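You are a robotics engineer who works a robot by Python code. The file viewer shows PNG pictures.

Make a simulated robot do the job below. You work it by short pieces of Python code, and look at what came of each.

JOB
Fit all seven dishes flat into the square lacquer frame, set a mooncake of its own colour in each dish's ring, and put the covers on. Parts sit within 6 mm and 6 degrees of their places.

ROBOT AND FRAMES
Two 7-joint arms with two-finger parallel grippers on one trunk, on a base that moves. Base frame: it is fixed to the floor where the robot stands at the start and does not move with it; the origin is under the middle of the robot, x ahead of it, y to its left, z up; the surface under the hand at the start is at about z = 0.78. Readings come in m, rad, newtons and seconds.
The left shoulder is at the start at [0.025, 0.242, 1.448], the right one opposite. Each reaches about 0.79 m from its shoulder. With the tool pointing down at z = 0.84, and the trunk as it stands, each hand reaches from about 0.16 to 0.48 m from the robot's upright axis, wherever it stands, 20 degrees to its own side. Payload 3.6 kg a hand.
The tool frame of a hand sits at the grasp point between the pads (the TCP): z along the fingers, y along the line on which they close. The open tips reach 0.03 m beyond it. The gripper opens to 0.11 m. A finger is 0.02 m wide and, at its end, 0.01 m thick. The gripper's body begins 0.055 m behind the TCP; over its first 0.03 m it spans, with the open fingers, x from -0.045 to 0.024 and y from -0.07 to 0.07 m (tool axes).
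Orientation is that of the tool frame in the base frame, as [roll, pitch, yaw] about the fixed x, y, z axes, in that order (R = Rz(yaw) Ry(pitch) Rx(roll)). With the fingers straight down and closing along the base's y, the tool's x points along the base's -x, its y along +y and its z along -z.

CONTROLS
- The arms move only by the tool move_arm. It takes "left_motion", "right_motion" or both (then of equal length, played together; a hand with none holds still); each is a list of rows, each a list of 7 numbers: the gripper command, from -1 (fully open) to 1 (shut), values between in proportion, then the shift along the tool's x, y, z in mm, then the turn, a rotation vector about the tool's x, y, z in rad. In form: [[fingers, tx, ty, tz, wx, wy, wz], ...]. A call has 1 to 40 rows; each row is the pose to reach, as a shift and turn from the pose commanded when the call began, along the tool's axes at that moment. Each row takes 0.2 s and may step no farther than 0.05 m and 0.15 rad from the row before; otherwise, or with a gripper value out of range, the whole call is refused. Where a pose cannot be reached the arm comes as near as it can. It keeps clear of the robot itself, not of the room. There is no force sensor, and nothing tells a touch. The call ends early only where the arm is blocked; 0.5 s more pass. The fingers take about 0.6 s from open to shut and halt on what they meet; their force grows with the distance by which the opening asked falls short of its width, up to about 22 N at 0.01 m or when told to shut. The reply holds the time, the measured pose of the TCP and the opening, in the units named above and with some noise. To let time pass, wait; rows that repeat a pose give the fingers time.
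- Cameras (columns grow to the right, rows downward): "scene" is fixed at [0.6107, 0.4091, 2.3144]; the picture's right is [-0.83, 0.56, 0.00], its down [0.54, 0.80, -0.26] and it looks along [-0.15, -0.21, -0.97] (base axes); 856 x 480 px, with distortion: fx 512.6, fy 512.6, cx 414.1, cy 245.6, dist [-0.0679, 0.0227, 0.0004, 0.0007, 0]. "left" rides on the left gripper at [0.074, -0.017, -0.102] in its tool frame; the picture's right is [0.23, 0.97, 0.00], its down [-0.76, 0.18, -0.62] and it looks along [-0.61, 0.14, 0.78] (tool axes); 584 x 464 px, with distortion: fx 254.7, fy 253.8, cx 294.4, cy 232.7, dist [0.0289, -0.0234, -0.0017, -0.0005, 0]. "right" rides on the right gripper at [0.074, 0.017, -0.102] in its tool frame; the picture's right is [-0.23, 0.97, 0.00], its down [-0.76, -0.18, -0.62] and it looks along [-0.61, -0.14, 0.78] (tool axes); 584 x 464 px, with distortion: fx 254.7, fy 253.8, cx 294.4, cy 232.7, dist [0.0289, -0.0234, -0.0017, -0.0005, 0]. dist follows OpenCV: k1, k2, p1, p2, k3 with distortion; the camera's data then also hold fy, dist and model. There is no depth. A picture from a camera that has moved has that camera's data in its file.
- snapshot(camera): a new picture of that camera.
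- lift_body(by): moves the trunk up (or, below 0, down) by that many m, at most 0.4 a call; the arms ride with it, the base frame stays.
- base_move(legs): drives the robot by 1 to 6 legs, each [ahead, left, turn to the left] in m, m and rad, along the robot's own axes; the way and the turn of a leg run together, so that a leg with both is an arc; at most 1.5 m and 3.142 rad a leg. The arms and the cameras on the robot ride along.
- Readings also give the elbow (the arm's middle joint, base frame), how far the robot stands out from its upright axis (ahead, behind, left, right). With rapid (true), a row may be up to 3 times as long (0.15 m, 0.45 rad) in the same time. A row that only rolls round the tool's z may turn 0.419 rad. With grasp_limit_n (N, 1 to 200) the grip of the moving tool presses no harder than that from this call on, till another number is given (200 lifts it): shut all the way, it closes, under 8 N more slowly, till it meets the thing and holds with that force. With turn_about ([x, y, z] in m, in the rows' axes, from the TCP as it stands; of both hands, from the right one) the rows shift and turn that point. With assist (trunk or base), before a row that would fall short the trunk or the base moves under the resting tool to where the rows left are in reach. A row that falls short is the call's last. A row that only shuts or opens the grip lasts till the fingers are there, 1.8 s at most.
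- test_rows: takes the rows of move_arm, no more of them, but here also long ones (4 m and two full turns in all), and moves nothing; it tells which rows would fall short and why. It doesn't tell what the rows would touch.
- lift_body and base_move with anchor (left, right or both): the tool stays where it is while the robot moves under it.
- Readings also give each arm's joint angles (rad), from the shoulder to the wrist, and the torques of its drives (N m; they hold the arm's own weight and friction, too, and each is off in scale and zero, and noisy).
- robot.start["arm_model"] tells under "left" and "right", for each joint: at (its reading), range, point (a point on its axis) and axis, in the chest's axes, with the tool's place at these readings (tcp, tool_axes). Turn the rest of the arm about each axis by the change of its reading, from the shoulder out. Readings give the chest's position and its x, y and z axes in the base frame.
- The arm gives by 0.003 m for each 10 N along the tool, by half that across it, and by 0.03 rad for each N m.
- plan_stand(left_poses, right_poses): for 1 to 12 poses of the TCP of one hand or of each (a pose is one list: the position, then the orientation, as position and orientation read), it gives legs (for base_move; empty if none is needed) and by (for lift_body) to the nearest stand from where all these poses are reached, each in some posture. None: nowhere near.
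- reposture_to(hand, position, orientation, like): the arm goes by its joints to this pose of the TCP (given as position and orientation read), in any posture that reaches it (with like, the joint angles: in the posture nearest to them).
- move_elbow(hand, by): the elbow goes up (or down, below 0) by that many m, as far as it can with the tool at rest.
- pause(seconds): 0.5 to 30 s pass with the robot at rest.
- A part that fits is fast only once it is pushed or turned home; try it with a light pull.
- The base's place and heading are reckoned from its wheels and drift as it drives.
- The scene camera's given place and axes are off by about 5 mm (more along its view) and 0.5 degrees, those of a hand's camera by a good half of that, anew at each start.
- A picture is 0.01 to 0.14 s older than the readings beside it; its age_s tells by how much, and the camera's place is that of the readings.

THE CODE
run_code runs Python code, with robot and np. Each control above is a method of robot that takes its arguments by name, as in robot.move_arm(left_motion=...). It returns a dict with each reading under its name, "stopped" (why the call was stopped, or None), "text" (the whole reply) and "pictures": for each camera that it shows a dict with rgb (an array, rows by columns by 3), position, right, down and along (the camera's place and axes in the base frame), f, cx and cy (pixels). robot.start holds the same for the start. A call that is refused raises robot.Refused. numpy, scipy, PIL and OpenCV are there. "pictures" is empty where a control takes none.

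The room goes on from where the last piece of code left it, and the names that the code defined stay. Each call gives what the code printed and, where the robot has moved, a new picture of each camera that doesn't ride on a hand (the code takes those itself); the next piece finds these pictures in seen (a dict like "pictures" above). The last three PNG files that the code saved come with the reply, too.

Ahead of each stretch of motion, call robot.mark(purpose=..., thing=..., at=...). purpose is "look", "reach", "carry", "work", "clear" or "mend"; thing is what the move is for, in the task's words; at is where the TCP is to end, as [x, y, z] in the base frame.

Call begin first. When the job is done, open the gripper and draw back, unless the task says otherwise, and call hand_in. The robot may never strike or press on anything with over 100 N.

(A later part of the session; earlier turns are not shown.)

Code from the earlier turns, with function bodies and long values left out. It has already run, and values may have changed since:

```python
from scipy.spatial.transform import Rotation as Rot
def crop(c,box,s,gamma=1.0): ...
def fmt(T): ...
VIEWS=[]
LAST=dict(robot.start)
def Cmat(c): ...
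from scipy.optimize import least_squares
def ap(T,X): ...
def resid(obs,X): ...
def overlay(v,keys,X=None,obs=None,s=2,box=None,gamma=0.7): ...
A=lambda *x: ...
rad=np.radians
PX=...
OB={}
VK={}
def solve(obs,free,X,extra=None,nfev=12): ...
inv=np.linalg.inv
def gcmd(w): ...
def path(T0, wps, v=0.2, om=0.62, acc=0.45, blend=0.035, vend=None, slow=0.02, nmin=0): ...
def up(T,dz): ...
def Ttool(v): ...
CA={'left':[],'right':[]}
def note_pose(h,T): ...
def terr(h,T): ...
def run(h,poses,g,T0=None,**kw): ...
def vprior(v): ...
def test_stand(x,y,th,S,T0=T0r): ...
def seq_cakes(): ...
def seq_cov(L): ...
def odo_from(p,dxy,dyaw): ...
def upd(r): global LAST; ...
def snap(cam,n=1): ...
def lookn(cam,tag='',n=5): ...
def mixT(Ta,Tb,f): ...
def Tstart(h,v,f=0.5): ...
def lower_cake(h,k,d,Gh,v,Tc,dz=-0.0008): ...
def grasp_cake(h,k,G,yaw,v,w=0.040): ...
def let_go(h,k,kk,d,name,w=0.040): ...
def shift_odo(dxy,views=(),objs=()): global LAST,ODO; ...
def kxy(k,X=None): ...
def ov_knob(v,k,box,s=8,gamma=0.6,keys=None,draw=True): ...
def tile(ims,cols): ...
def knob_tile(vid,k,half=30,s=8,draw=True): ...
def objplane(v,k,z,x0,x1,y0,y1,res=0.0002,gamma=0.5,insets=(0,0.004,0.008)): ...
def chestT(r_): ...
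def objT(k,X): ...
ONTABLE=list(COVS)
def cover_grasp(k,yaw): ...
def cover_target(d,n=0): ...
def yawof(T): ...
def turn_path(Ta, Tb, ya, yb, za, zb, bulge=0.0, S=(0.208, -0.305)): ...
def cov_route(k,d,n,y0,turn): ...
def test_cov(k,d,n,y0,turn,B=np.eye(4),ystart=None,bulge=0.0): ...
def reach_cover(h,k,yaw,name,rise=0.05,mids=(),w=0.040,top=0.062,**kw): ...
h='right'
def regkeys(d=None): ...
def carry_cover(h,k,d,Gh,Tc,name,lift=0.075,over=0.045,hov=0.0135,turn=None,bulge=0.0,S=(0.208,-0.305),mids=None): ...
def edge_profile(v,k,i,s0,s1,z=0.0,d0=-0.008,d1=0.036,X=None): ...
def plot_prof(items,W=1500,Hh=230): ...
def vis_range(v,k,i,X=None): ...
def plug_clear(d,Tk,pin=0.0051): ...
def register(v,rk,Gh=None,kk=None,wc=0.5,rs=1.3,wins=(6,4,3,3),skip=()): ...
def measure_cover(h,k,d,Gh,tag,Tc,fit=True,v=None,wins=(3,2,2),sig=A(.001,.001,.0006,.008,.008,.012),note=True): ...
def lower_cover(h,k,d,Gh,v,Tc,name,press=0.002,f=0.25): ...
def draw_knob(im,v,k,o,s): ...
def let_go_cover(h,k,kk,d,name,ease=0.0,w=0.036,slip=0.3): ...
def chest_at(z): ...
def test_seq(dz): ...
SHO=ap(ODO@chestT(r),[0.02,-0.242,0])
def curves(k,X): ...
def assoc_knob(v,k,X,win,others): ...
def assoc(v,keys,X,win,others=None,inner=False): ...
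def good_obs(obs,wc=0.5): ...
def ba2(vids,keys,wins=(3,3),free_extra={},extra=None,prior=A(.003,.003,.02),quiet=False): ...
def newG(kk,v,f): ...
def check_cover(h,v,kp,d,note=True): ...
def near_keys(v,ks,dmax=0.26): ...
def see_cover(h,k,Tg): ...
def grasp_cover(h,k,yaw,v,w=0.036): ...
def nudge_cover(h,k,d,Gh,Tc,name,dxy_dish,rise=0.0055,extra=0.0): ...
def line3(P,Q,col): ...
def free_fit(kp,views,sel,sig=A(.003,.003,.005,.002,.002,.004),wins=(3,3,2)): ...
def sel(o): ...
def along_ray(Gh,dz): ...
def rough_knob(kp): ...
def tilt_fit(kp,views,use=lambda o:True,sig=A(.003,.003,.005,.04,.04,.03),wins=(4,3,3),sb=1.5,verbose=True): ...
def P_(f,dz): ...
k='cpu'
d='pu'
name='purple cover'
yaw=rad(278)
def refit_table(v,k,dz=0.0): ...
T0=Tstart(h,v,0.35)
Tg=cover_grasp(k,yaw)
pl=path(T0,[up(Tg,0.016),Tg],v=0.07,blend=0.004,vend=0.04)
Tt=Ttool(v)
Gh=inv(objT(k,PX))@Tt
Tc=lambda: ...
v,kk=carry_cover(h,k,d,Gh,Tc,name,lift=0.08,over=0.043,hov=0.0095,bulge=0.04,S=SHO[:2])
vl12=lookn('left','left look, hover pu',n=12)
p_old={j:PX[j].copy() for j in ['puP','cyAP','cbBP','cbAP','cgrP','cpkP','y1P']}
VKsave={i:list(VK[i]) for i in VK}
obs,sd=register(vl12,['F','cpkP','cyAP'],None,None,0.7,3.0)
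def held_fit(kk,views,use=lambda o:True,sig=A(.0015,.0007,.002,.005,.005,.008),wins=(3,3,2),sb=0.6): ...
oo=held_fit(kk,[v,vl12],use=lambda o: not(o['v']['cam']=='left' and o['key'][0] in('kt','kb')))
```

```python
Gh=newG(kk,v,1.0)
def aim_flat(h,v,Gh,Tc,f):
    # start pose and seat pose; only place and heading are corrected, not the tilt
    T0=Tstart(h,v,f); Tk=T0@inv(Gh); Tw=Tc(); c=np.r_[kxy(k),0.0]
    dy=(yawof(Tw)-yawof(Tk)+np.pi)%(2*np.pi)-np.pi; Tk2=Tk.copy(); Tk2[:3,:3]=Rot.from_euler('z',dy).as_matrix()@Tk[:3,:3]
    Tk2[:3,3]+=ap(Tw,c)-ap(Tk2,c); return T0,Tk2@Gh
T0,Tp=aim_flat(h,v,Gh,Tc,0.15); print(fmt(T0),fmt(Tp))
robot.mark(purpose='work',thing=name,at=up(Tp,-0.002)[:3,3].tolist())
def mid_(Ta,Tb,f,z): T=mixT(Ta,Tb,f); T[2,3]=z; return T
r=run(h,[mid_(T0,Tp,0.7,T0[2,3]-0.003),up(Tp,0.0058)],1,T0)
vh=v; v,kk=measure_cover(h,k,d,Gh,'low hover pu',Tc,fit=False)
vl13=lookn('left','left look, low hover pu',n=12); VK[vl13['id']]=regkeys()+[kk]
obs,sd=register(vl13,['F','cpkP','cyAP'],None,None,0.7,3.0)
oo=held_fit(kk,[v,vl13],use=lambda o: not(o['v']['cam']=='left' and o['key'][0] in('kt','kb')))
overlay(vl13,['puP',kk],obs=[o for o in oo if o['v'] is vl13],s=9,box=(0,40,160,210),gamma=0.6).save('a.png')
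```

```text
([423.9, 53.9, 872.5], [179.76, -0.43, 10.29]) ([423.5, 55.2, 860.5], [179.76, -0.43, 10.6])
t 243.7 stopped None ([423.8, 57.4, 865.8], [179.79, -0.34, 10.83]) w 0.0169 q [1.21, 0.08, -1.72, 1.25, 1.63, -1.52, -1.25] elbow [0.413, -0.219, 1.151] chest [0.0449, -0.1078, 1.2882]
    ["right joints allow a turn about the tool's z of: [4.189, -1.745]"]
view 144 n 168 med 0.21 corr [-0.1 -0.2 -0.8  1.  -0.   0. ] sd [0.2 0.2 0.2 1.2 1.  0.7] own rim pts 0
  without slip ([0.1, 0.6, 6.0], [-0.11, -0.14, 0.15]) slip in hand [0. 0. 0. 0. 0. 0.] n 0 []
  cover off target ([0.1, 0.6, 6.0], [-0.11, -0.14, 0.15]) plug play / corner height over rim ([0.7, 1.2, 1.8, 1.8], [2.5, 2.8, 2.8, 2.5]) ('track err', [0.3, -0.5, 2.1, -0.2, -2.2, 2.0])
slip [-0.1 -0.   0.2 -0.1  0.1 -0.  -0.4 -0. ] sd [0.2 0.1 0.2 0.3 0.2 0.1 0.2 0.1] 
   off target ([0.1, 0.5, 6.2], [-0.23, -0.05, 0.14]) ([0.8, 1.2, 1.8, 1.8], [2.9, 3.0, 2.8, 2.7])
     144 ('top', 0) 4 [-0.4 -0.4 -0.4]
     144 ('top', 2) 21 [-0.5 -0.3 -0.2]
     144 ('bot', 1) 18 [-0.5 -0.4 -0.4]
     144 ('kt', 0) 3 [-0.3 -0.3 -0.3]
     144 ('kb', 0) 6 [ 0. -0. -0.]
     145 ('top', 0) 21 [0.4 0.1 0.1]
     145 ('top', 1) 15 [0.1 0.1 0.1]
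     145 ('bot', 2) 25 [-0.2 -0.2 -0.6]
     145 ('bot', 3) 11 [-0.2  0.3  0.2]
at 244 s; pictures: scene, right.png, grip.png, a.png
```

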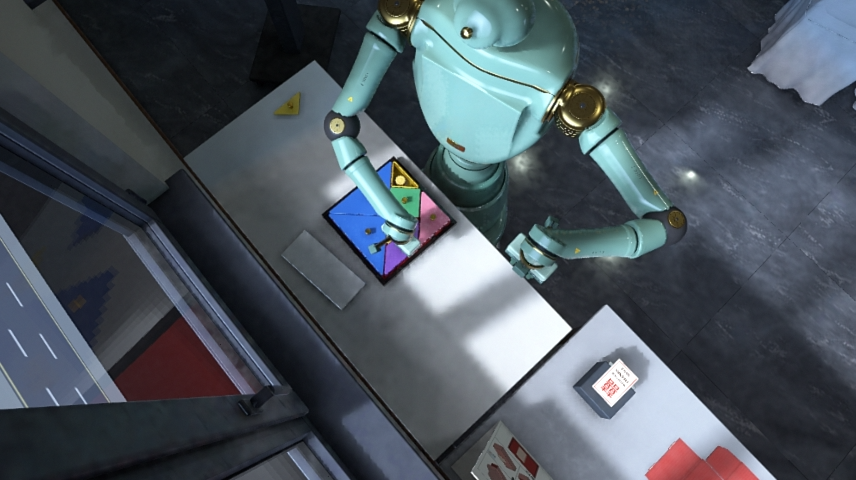

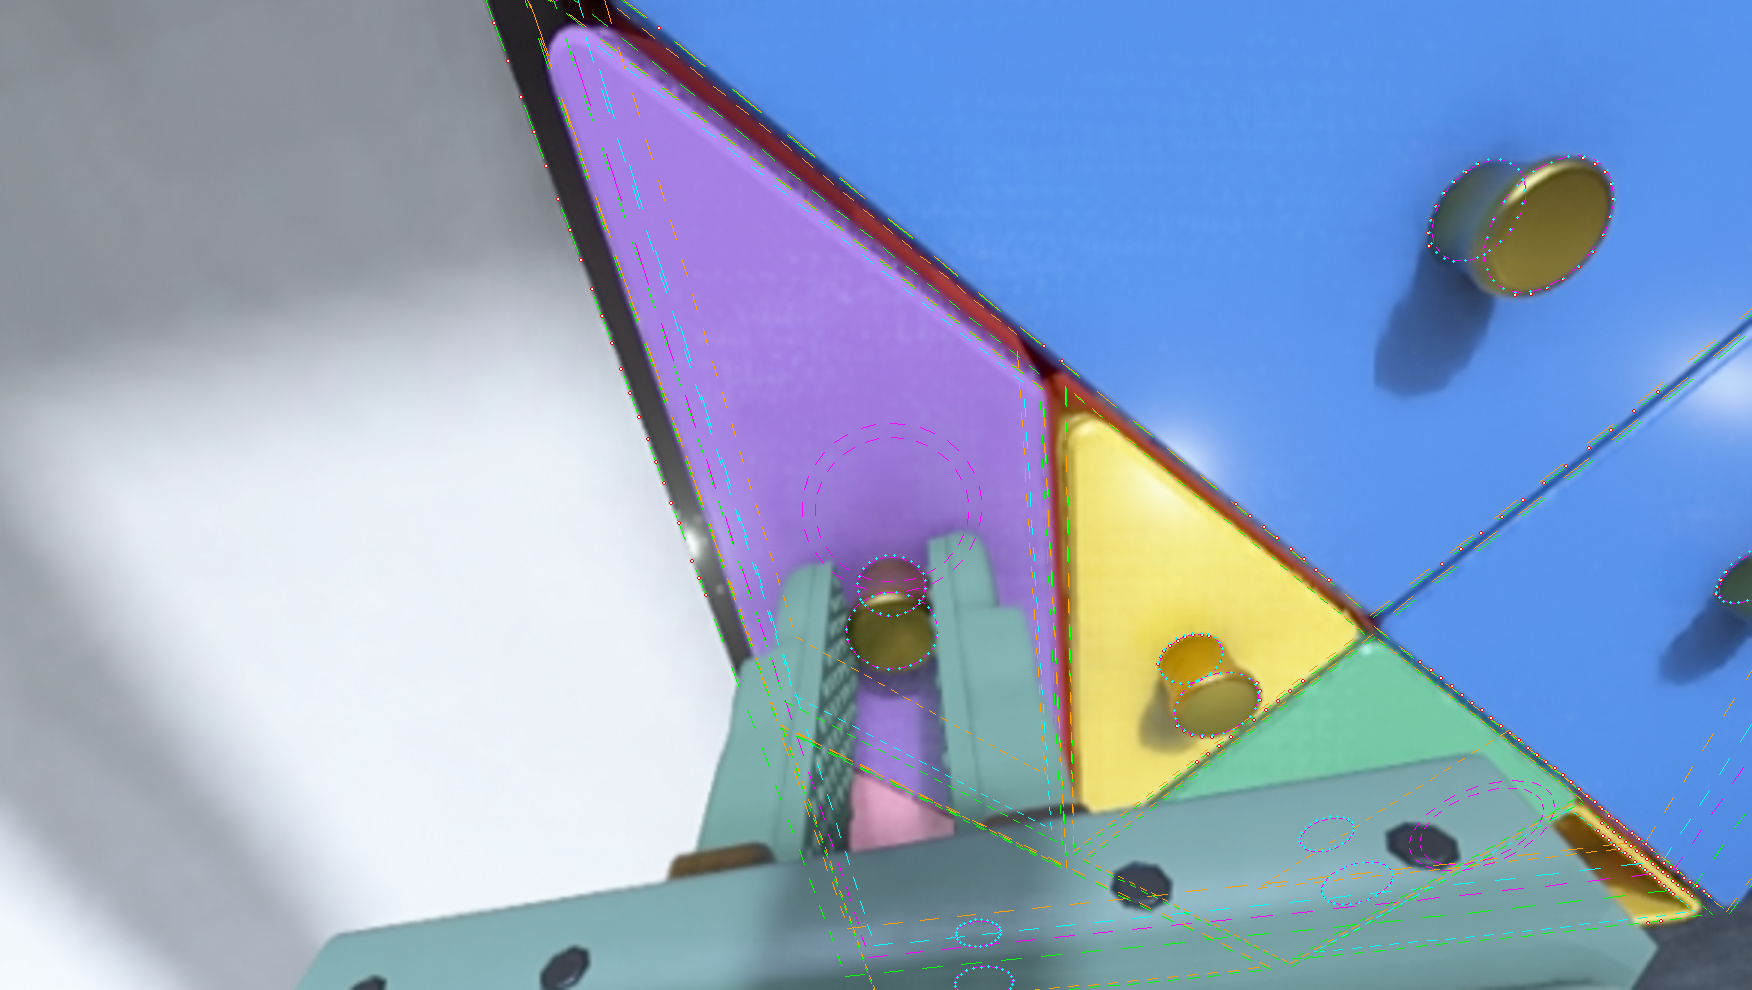

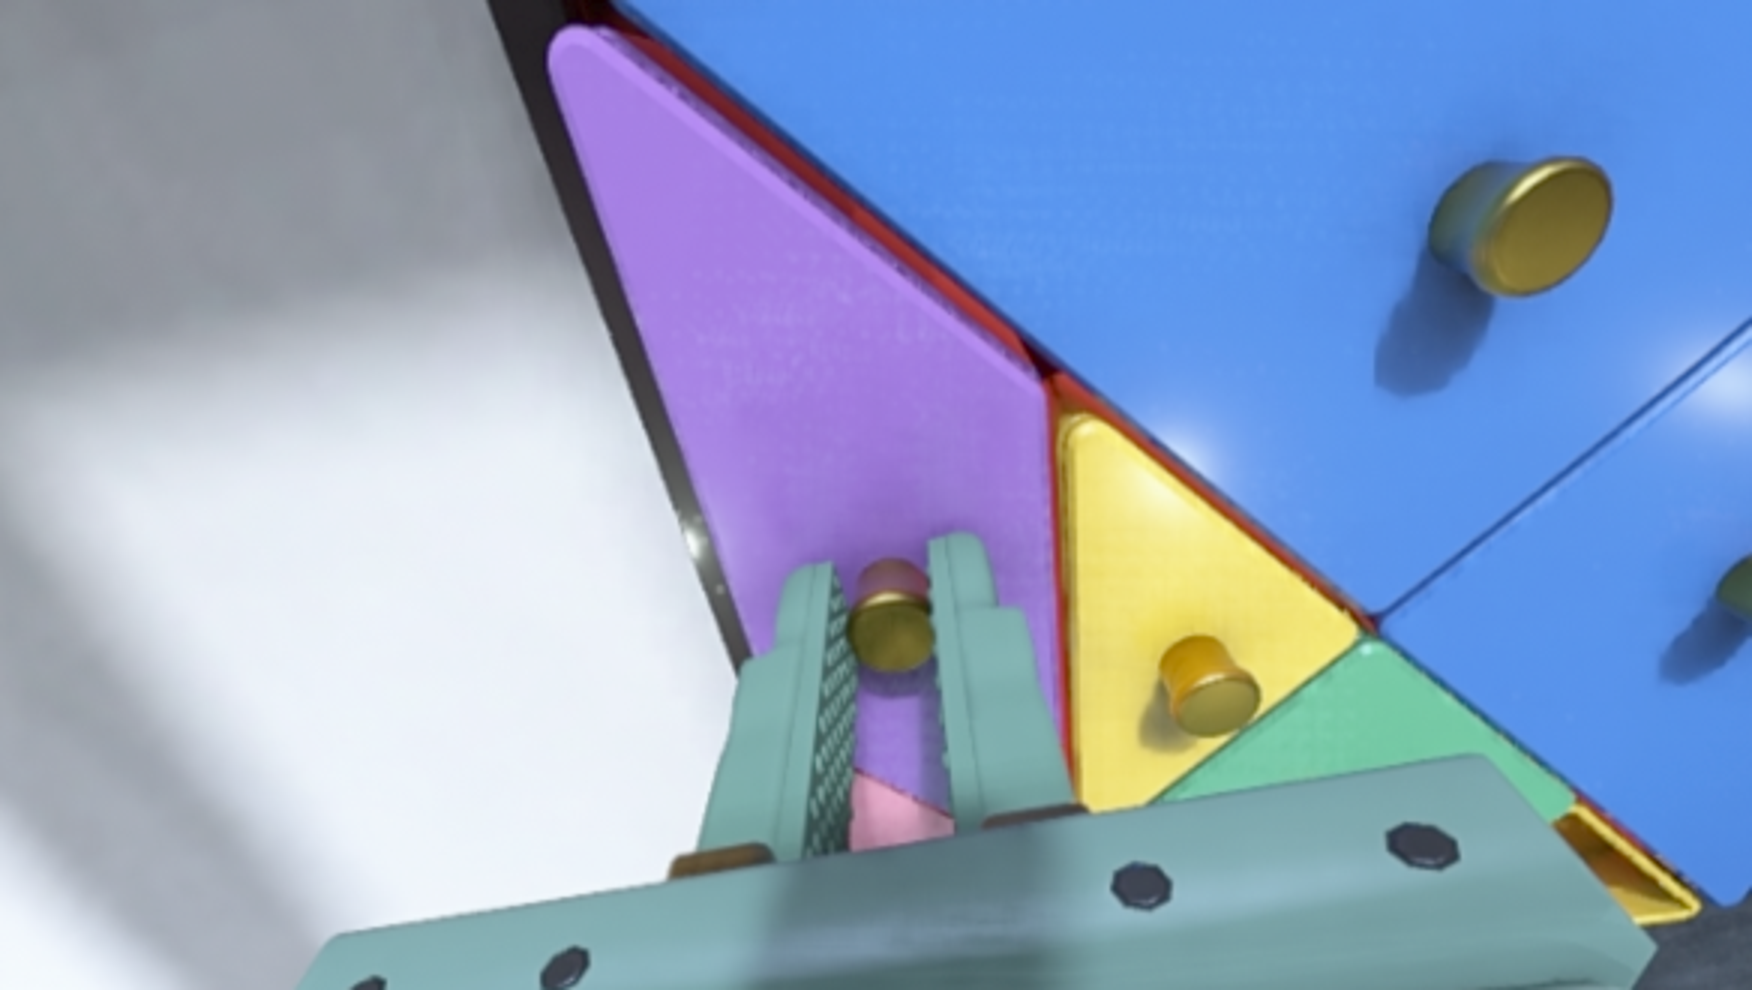

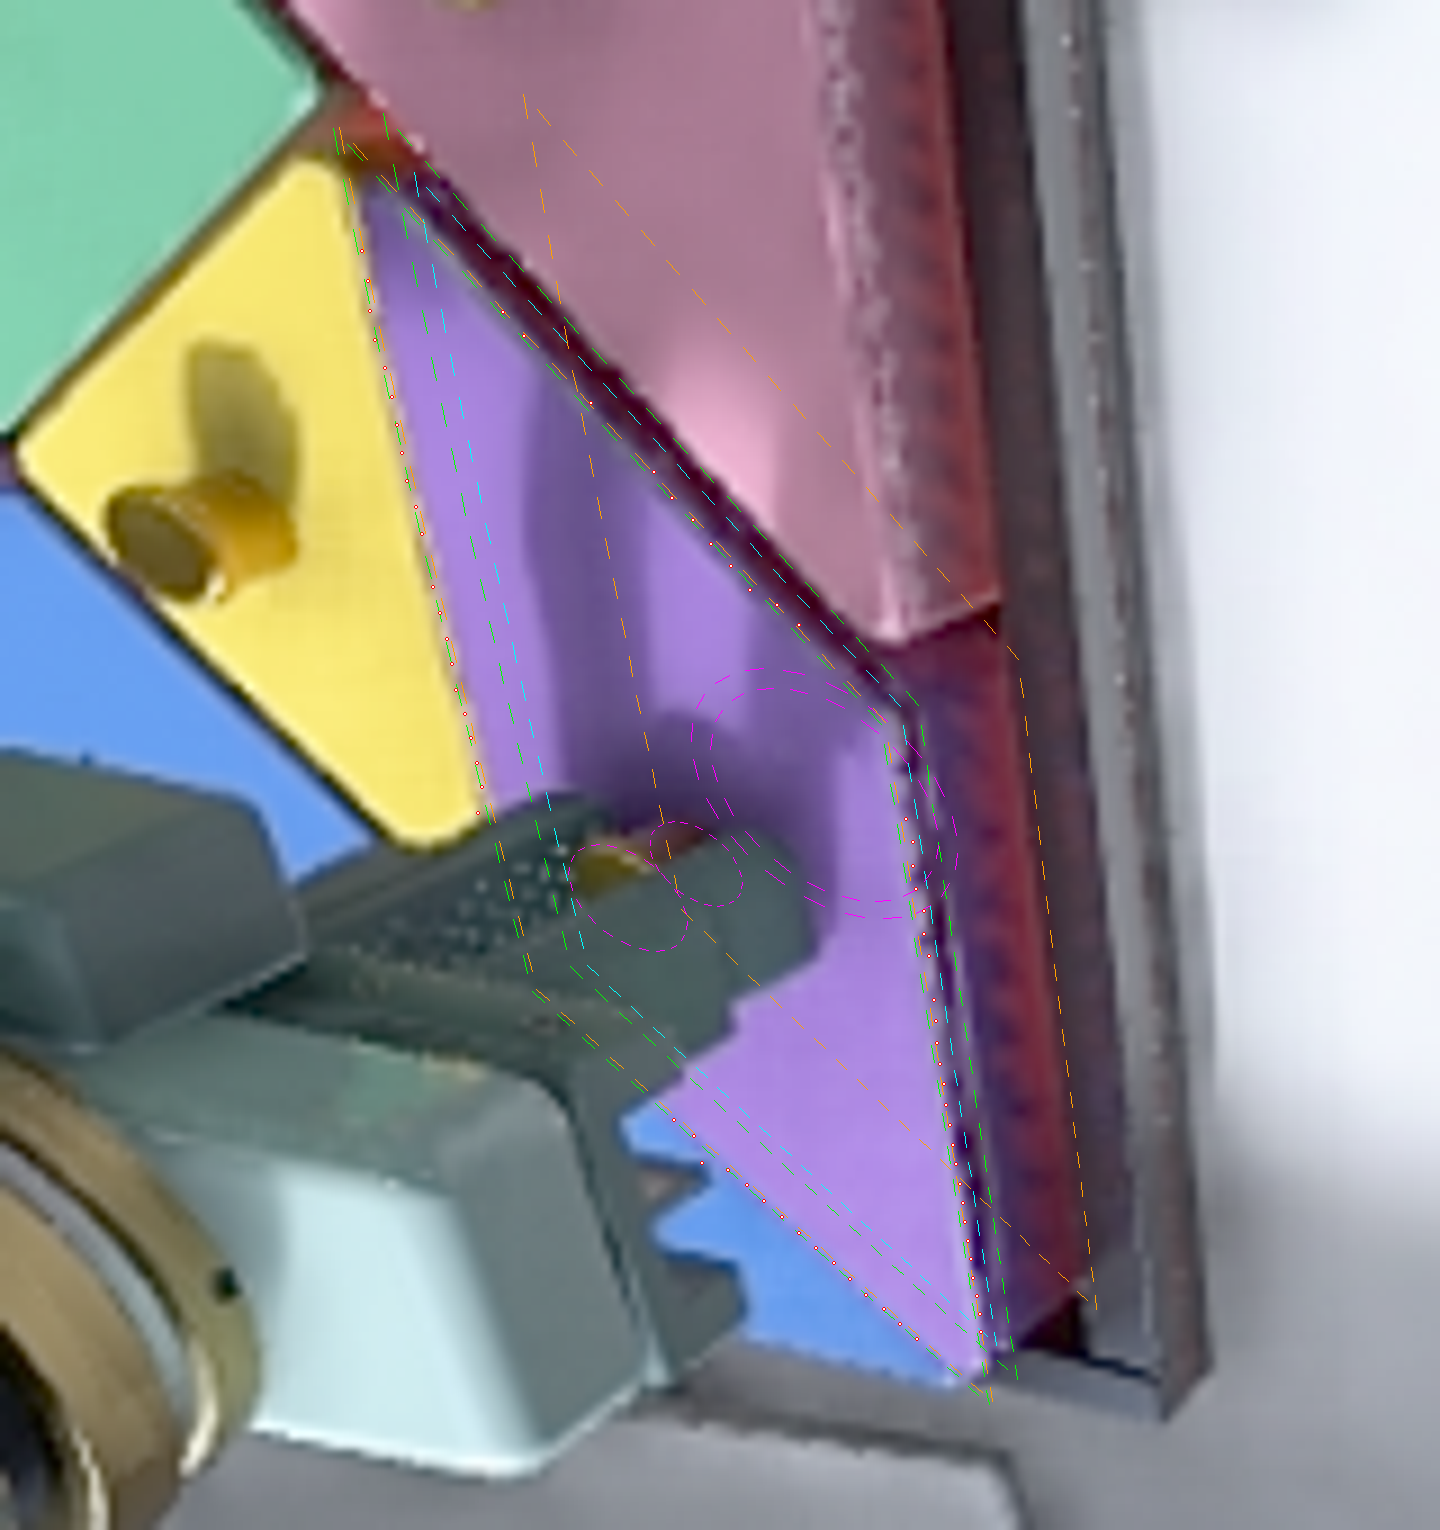

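```python
T0,Tp=aim_flat(h,v,Gh,Tc,0.0); Tp[:3,:3]=T0[:3,:3]; Tp[:2,3]+=A(0,-0.0002); print(fmt(T0),fmt(Tp))
robot.mark(purpose='work',thing=name,at=up(Tp,-0.002)[:3,3].tolist())
q0=np.array(LAST[h+'_joint torques'])
r=run(h,[up(Tp,0.0035),up(Tp,0.0005),up(Tp,-0.002)],1,T0); CA[h].pop(); print((np.array(r[h+'_joint torques'])-q0).round(2))
vh=v; v,kk=measure_cover(h,k,d,Gh,'down pu',Tc,fit=False,note=False)
vl14=lookn('left','left look, down pu',n=12); VK[vl14['id']]=regkeys()+[kk]
obs,sd=register(vl14,['F','cpkP','cyAP'],None,None,0.7,3.0)
oo=held_fit(kk,[v,vl14],use=lambda o: not(o['v']['cam']=='left' and o['key'][0] in('kt','kb','bot')),sig=A(.001,.0007,.001,.02,.02,.01))
crop(vl14,(0,40,160,210),9,0.6).save('a.png')
```

```text
([423.7, 55.8, 866.5], [179.74, -0.36, 10.76]) ([423.6, 55.0, 860.5], [179.74, -0.36, 10.76])
t 244.6 stopped None ([423.9, 55.8, 860.0], [179.74, -0.34, 10.83]) w 0.0169 q [1.19, 0.07, -1.72, 1.23, 1.62, -1.51, -1.26] elbow [0.408, -0.219, 1.146] chest [0.0444, -0.1083, 1.2872]
    ["right joints allow a turn about the tool's z of: [4.189, -1.745]"]
[-3.07  0.12 -2.   -0.88 -0.01  0.04  0.01]
view 146 n 161 med 0.25 corr [-0.3 -0.2 -0.9  0.2 -0.  -0.4] sd [0.2 0.2 0.2 1.2 1.  0.7] own rim pts 0
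  without slip ([0.7, 0.0, 0.1], [-0.12, -0.25, 0.09]) slip in hand [0. 0. 0. 0. 0. 0.] n 0 []
  cover off target ([0.7, 0.0, 0.1], [-0.12, -0.25, 0.09]) plug play / corner height over rim ([1.3, 2.0, 1.4, 1.0], [-3.6, -3.1, -3.0, -3.5]) ('track err', [0.9, -0.2, 4.2, -0.1, -4.2, 0.9])
slip [ 0.2 -0.2  0.6 -0.6 -0.1  0.  -0.2  0.5] sd [0.3 0.1 0.6 0.9 0.3 0.1 0.3 0.4] 
   off target ([0.9, -0.2, 0.7], [-0.75, -0.39, 0.13]) ([1.5, 2.2, 1.1, 0.8], [-2.9, -2.1, -2.5, -3.3])
     146 ('top', 0) 4 [-0.1 -0.2 -0.1]
     146 ('top', 2) 21 [-0.2 -0.2 -0.4]
     146 ('top', 3) 3 [-0. -0. -0.]
     146 ('bot', 1) 18 [-0.2 -0.3 -0.3]
     146 ('kt', 0) 3 [-0.2 -0.2 -0.2]
     146 ('kb', 0) 5 [-0. -0. -0.]
     147 ('top', 0) 19 [ 0.5  0.5 -0.1]
     147 ('top', 1) 16 [0.7 0.7 0.7]
at 245 s; pictures: scene, right.png, grip.png, a.png
```

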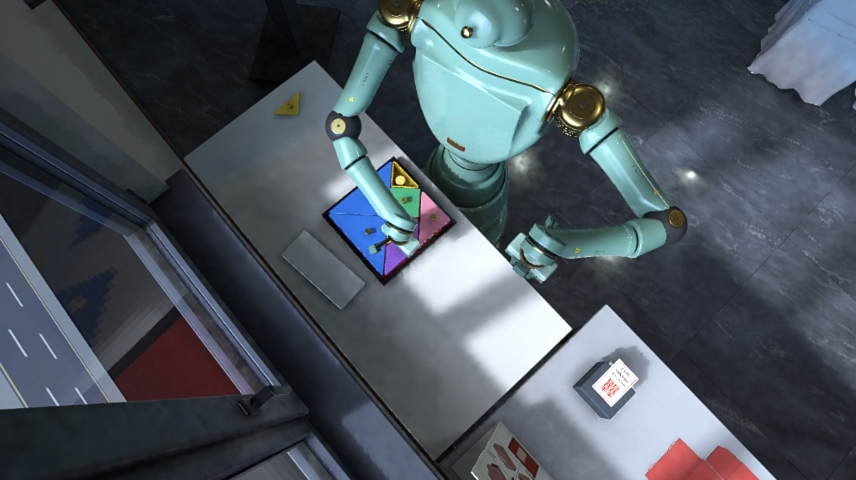

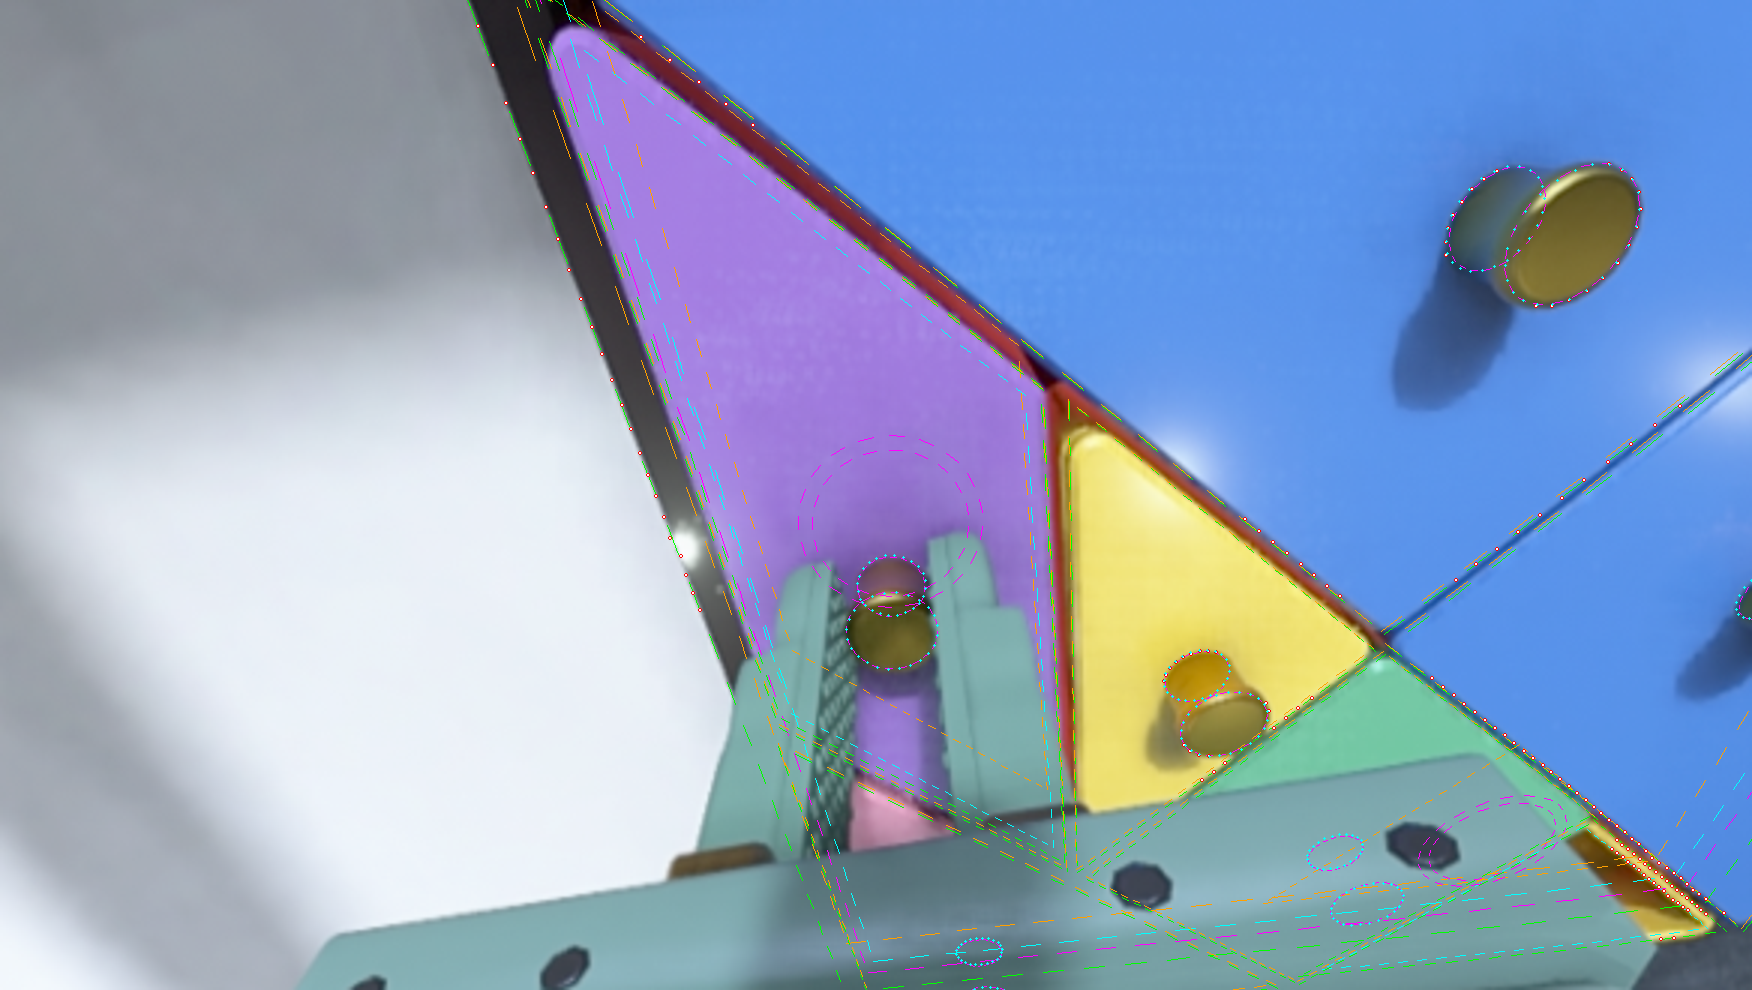

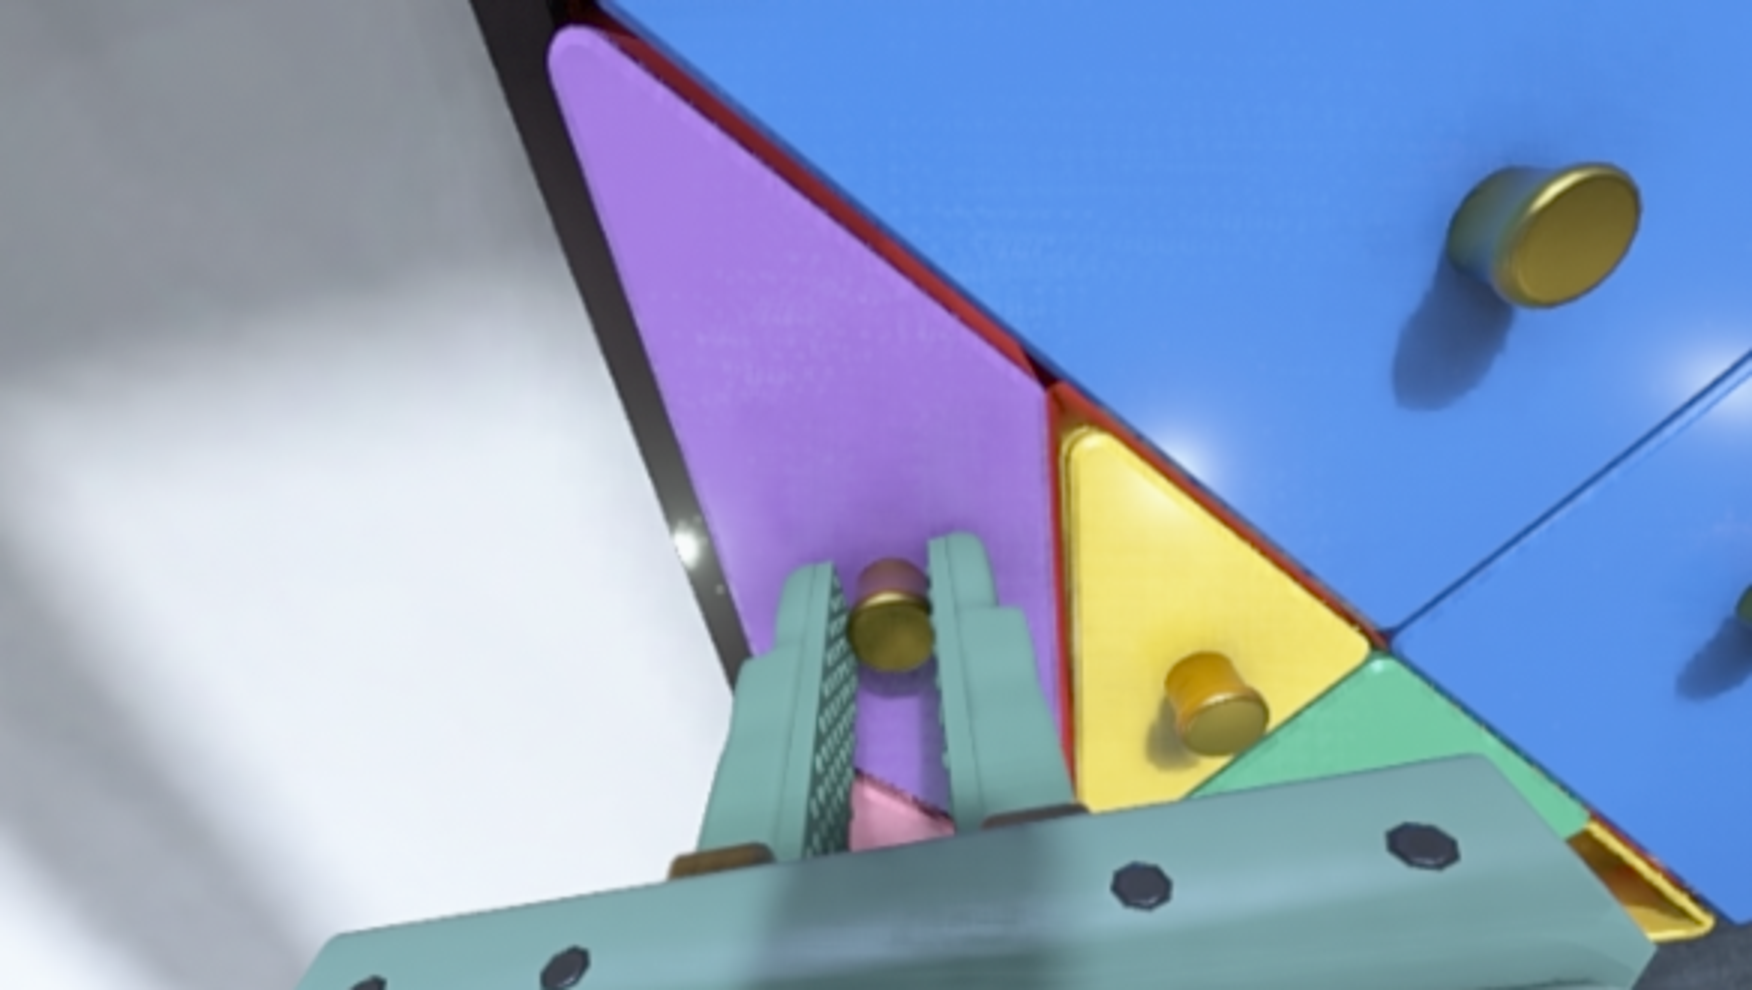

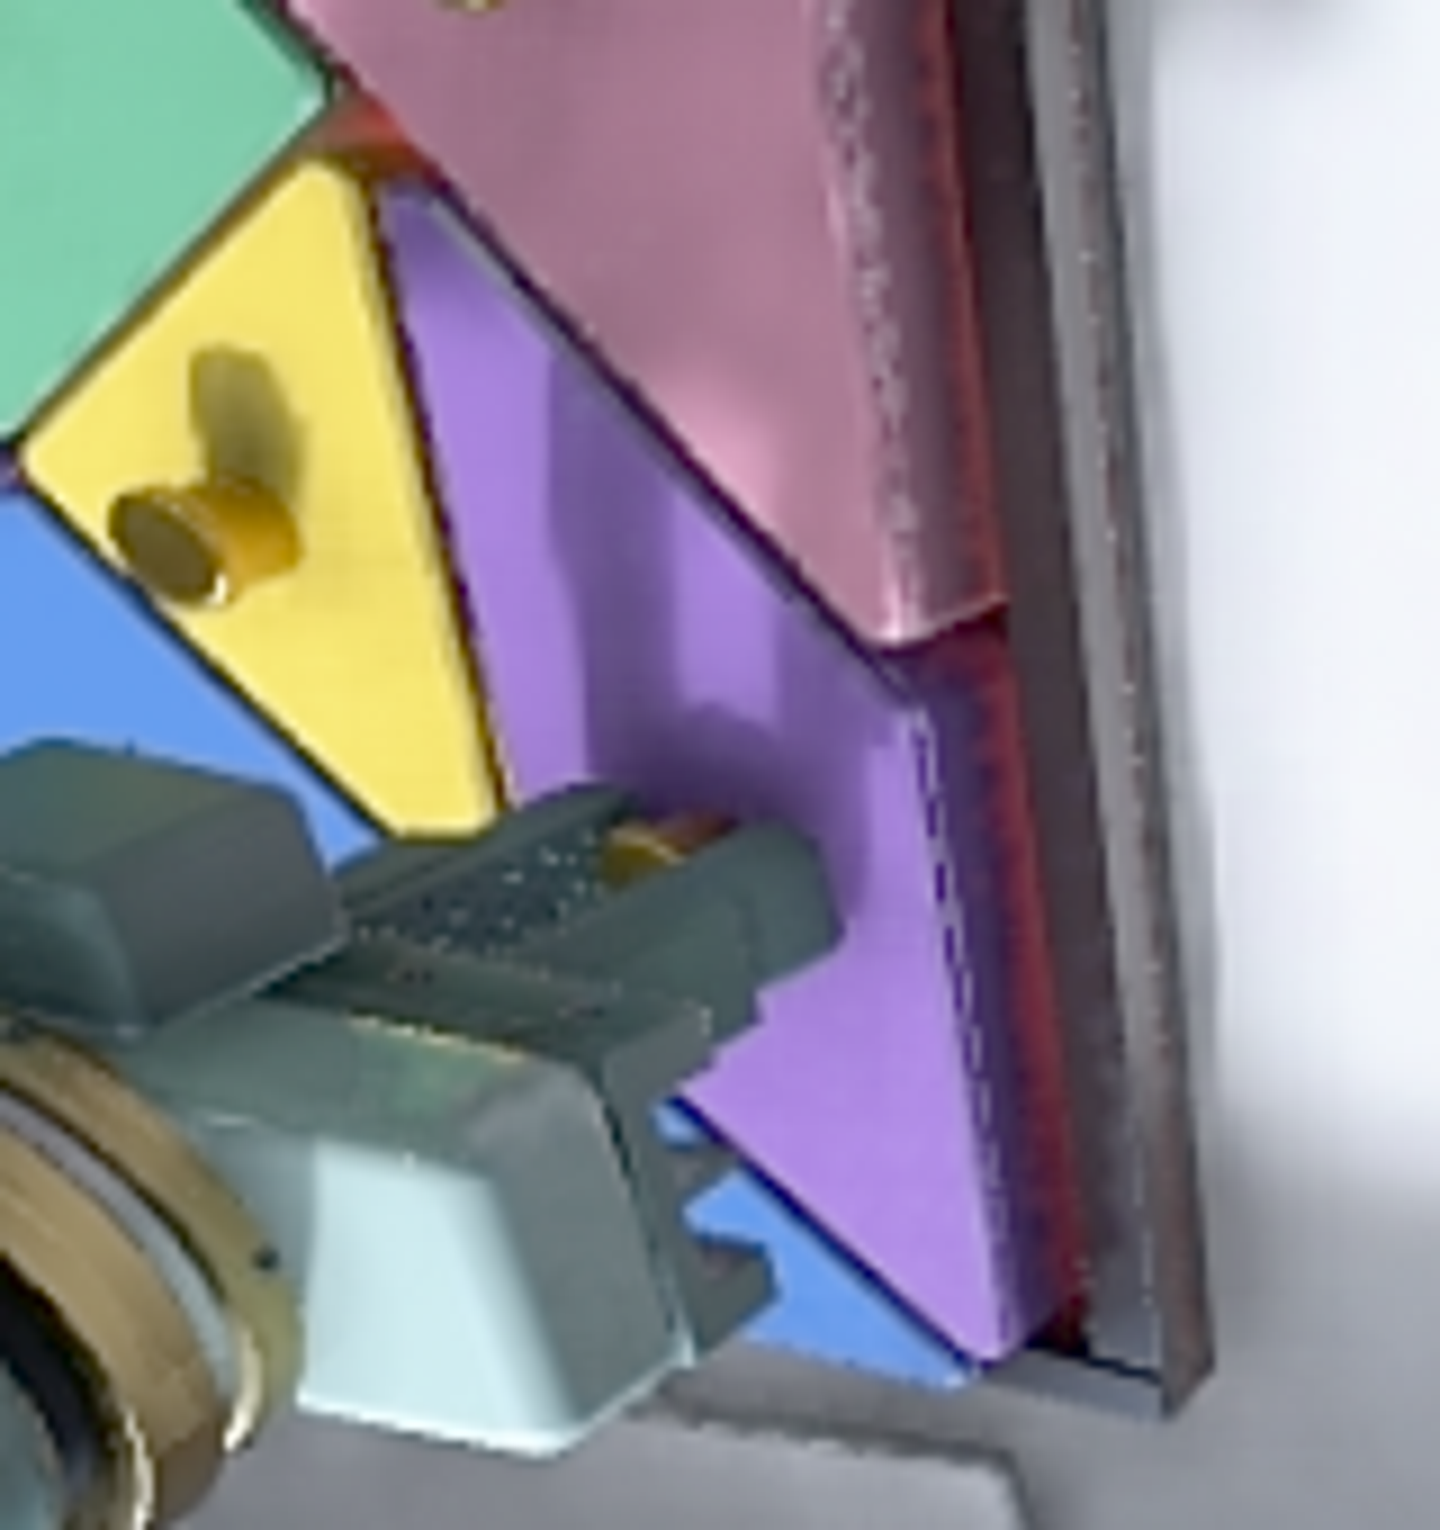

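```python
vd=v; PX[kk][:]=0
v=let_go_cover(h,k,kk,d,name,ease=0.0015,w=0.036,slip=0.0); vrelpu=v
print(v['ok'])
vl15=lookn('left','left look, released pu',n=12); VK[vl15['id']]=regkeys()
tile([crop(vl14,(30,50,130,200),8,0.6),crop(vl15,(30,50,130,200),8,0.6)],2).save('a.png')
if v['ok']:
    k='cyB'; d='y1'; name='yellow cover'
    Tg,Tp,e=cov_route(k,d,0,370.6,-93); print(fmt(Tg),fmt(Tp),e)
    yaw=rad(10.6)
    v=reach_cover(h,k,yaw,name,rise=0.04,w=0.036,top=0.062)
    CA[h].pop(); gc,obs=refit_table(v,k,-0.0005); note_pose(h,Ttool(v))
    overlay(v,[k],obs=obs,s=3,box=(0,0,584,330)).save('right.png')
```

```text
t 245.0 stopped None ([423.5, 55.6, 857.5], [179.74, -0.34, 10.83]) w 0.0363 q [1.19, 0.08, -1.72, 1.23, 1.62, -1.51, -1.26] elbow [0.41, -0.221, 1.147] chest [0.0457, -0.1076, 1.2876]
    ["right joints allow a turn about the tool's z of: [4.189, -1.745]"]
view 148 ([423.8, 55.1, 858.8], [179.57, -0.34, 10.77]) as set ([1.3, 2.0, 1.4, 1.0], [-3.4, -3.4, -3.4, -3.4]) edge resid [(('top', 2), -0.66), (('top', 3), -0.46), (('kt', 0), -0.5), (('kb', 0), 0.25)] ('track err', [0.5, -0.4, 0.9, -3.1, -2.2, 2.2])
True
([456.0, -564.9, 822.9], [180.0, 0.0, 10.6]) ([303.8, -133.2, 860.7], [180.0, 0.0, -82.41]) -0.012315903054570754
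17 every row is in reach
t 249.5 stopped None ([455.8, -565.6, 851.7], [179.91, -0.29, 10.83]) w 0.0363 q [0.96, 1.59, -1.78, 1.61, 1.74, -0.78, -2.72] elbow [0.276, -0.612, 1.267] chest [0.0455, -0.1081, 1.2877]
    ["right joints allow a turn about the tool's z of: [5.585, -0.175]"]
150 ([455.8, -566.2, 853.0], [179.97, -0.27, 10.6]) ([456.0, -564.9, 822.9], [180.0, 0.0, 10.6]) moved [-1.3 -0.6 -0.1] n 61 med 0.13 [('bot', 1), ('kb', 0), ('kt', 0), ('top', 0), ('top', 2)] [-1.2 -0.4 -1.4 -0.5 -0.3 -0.2]
refit 150 ([455.1, -566.6, 851.4], [179.95, -0.29, 10.6]) moved [ 0.1 -0.4 -0. ] gc [1.2009127] [(('top', 0), 13, -0.06), (('top', 2), 15, 0.08), (('bot', 1), 18, -0.01), (('kt', 0), 8, -0.86), (('kb', 0), 6, -0.11)]
at 250 s; pictures: scene, grip.png, a.png, right.png
```

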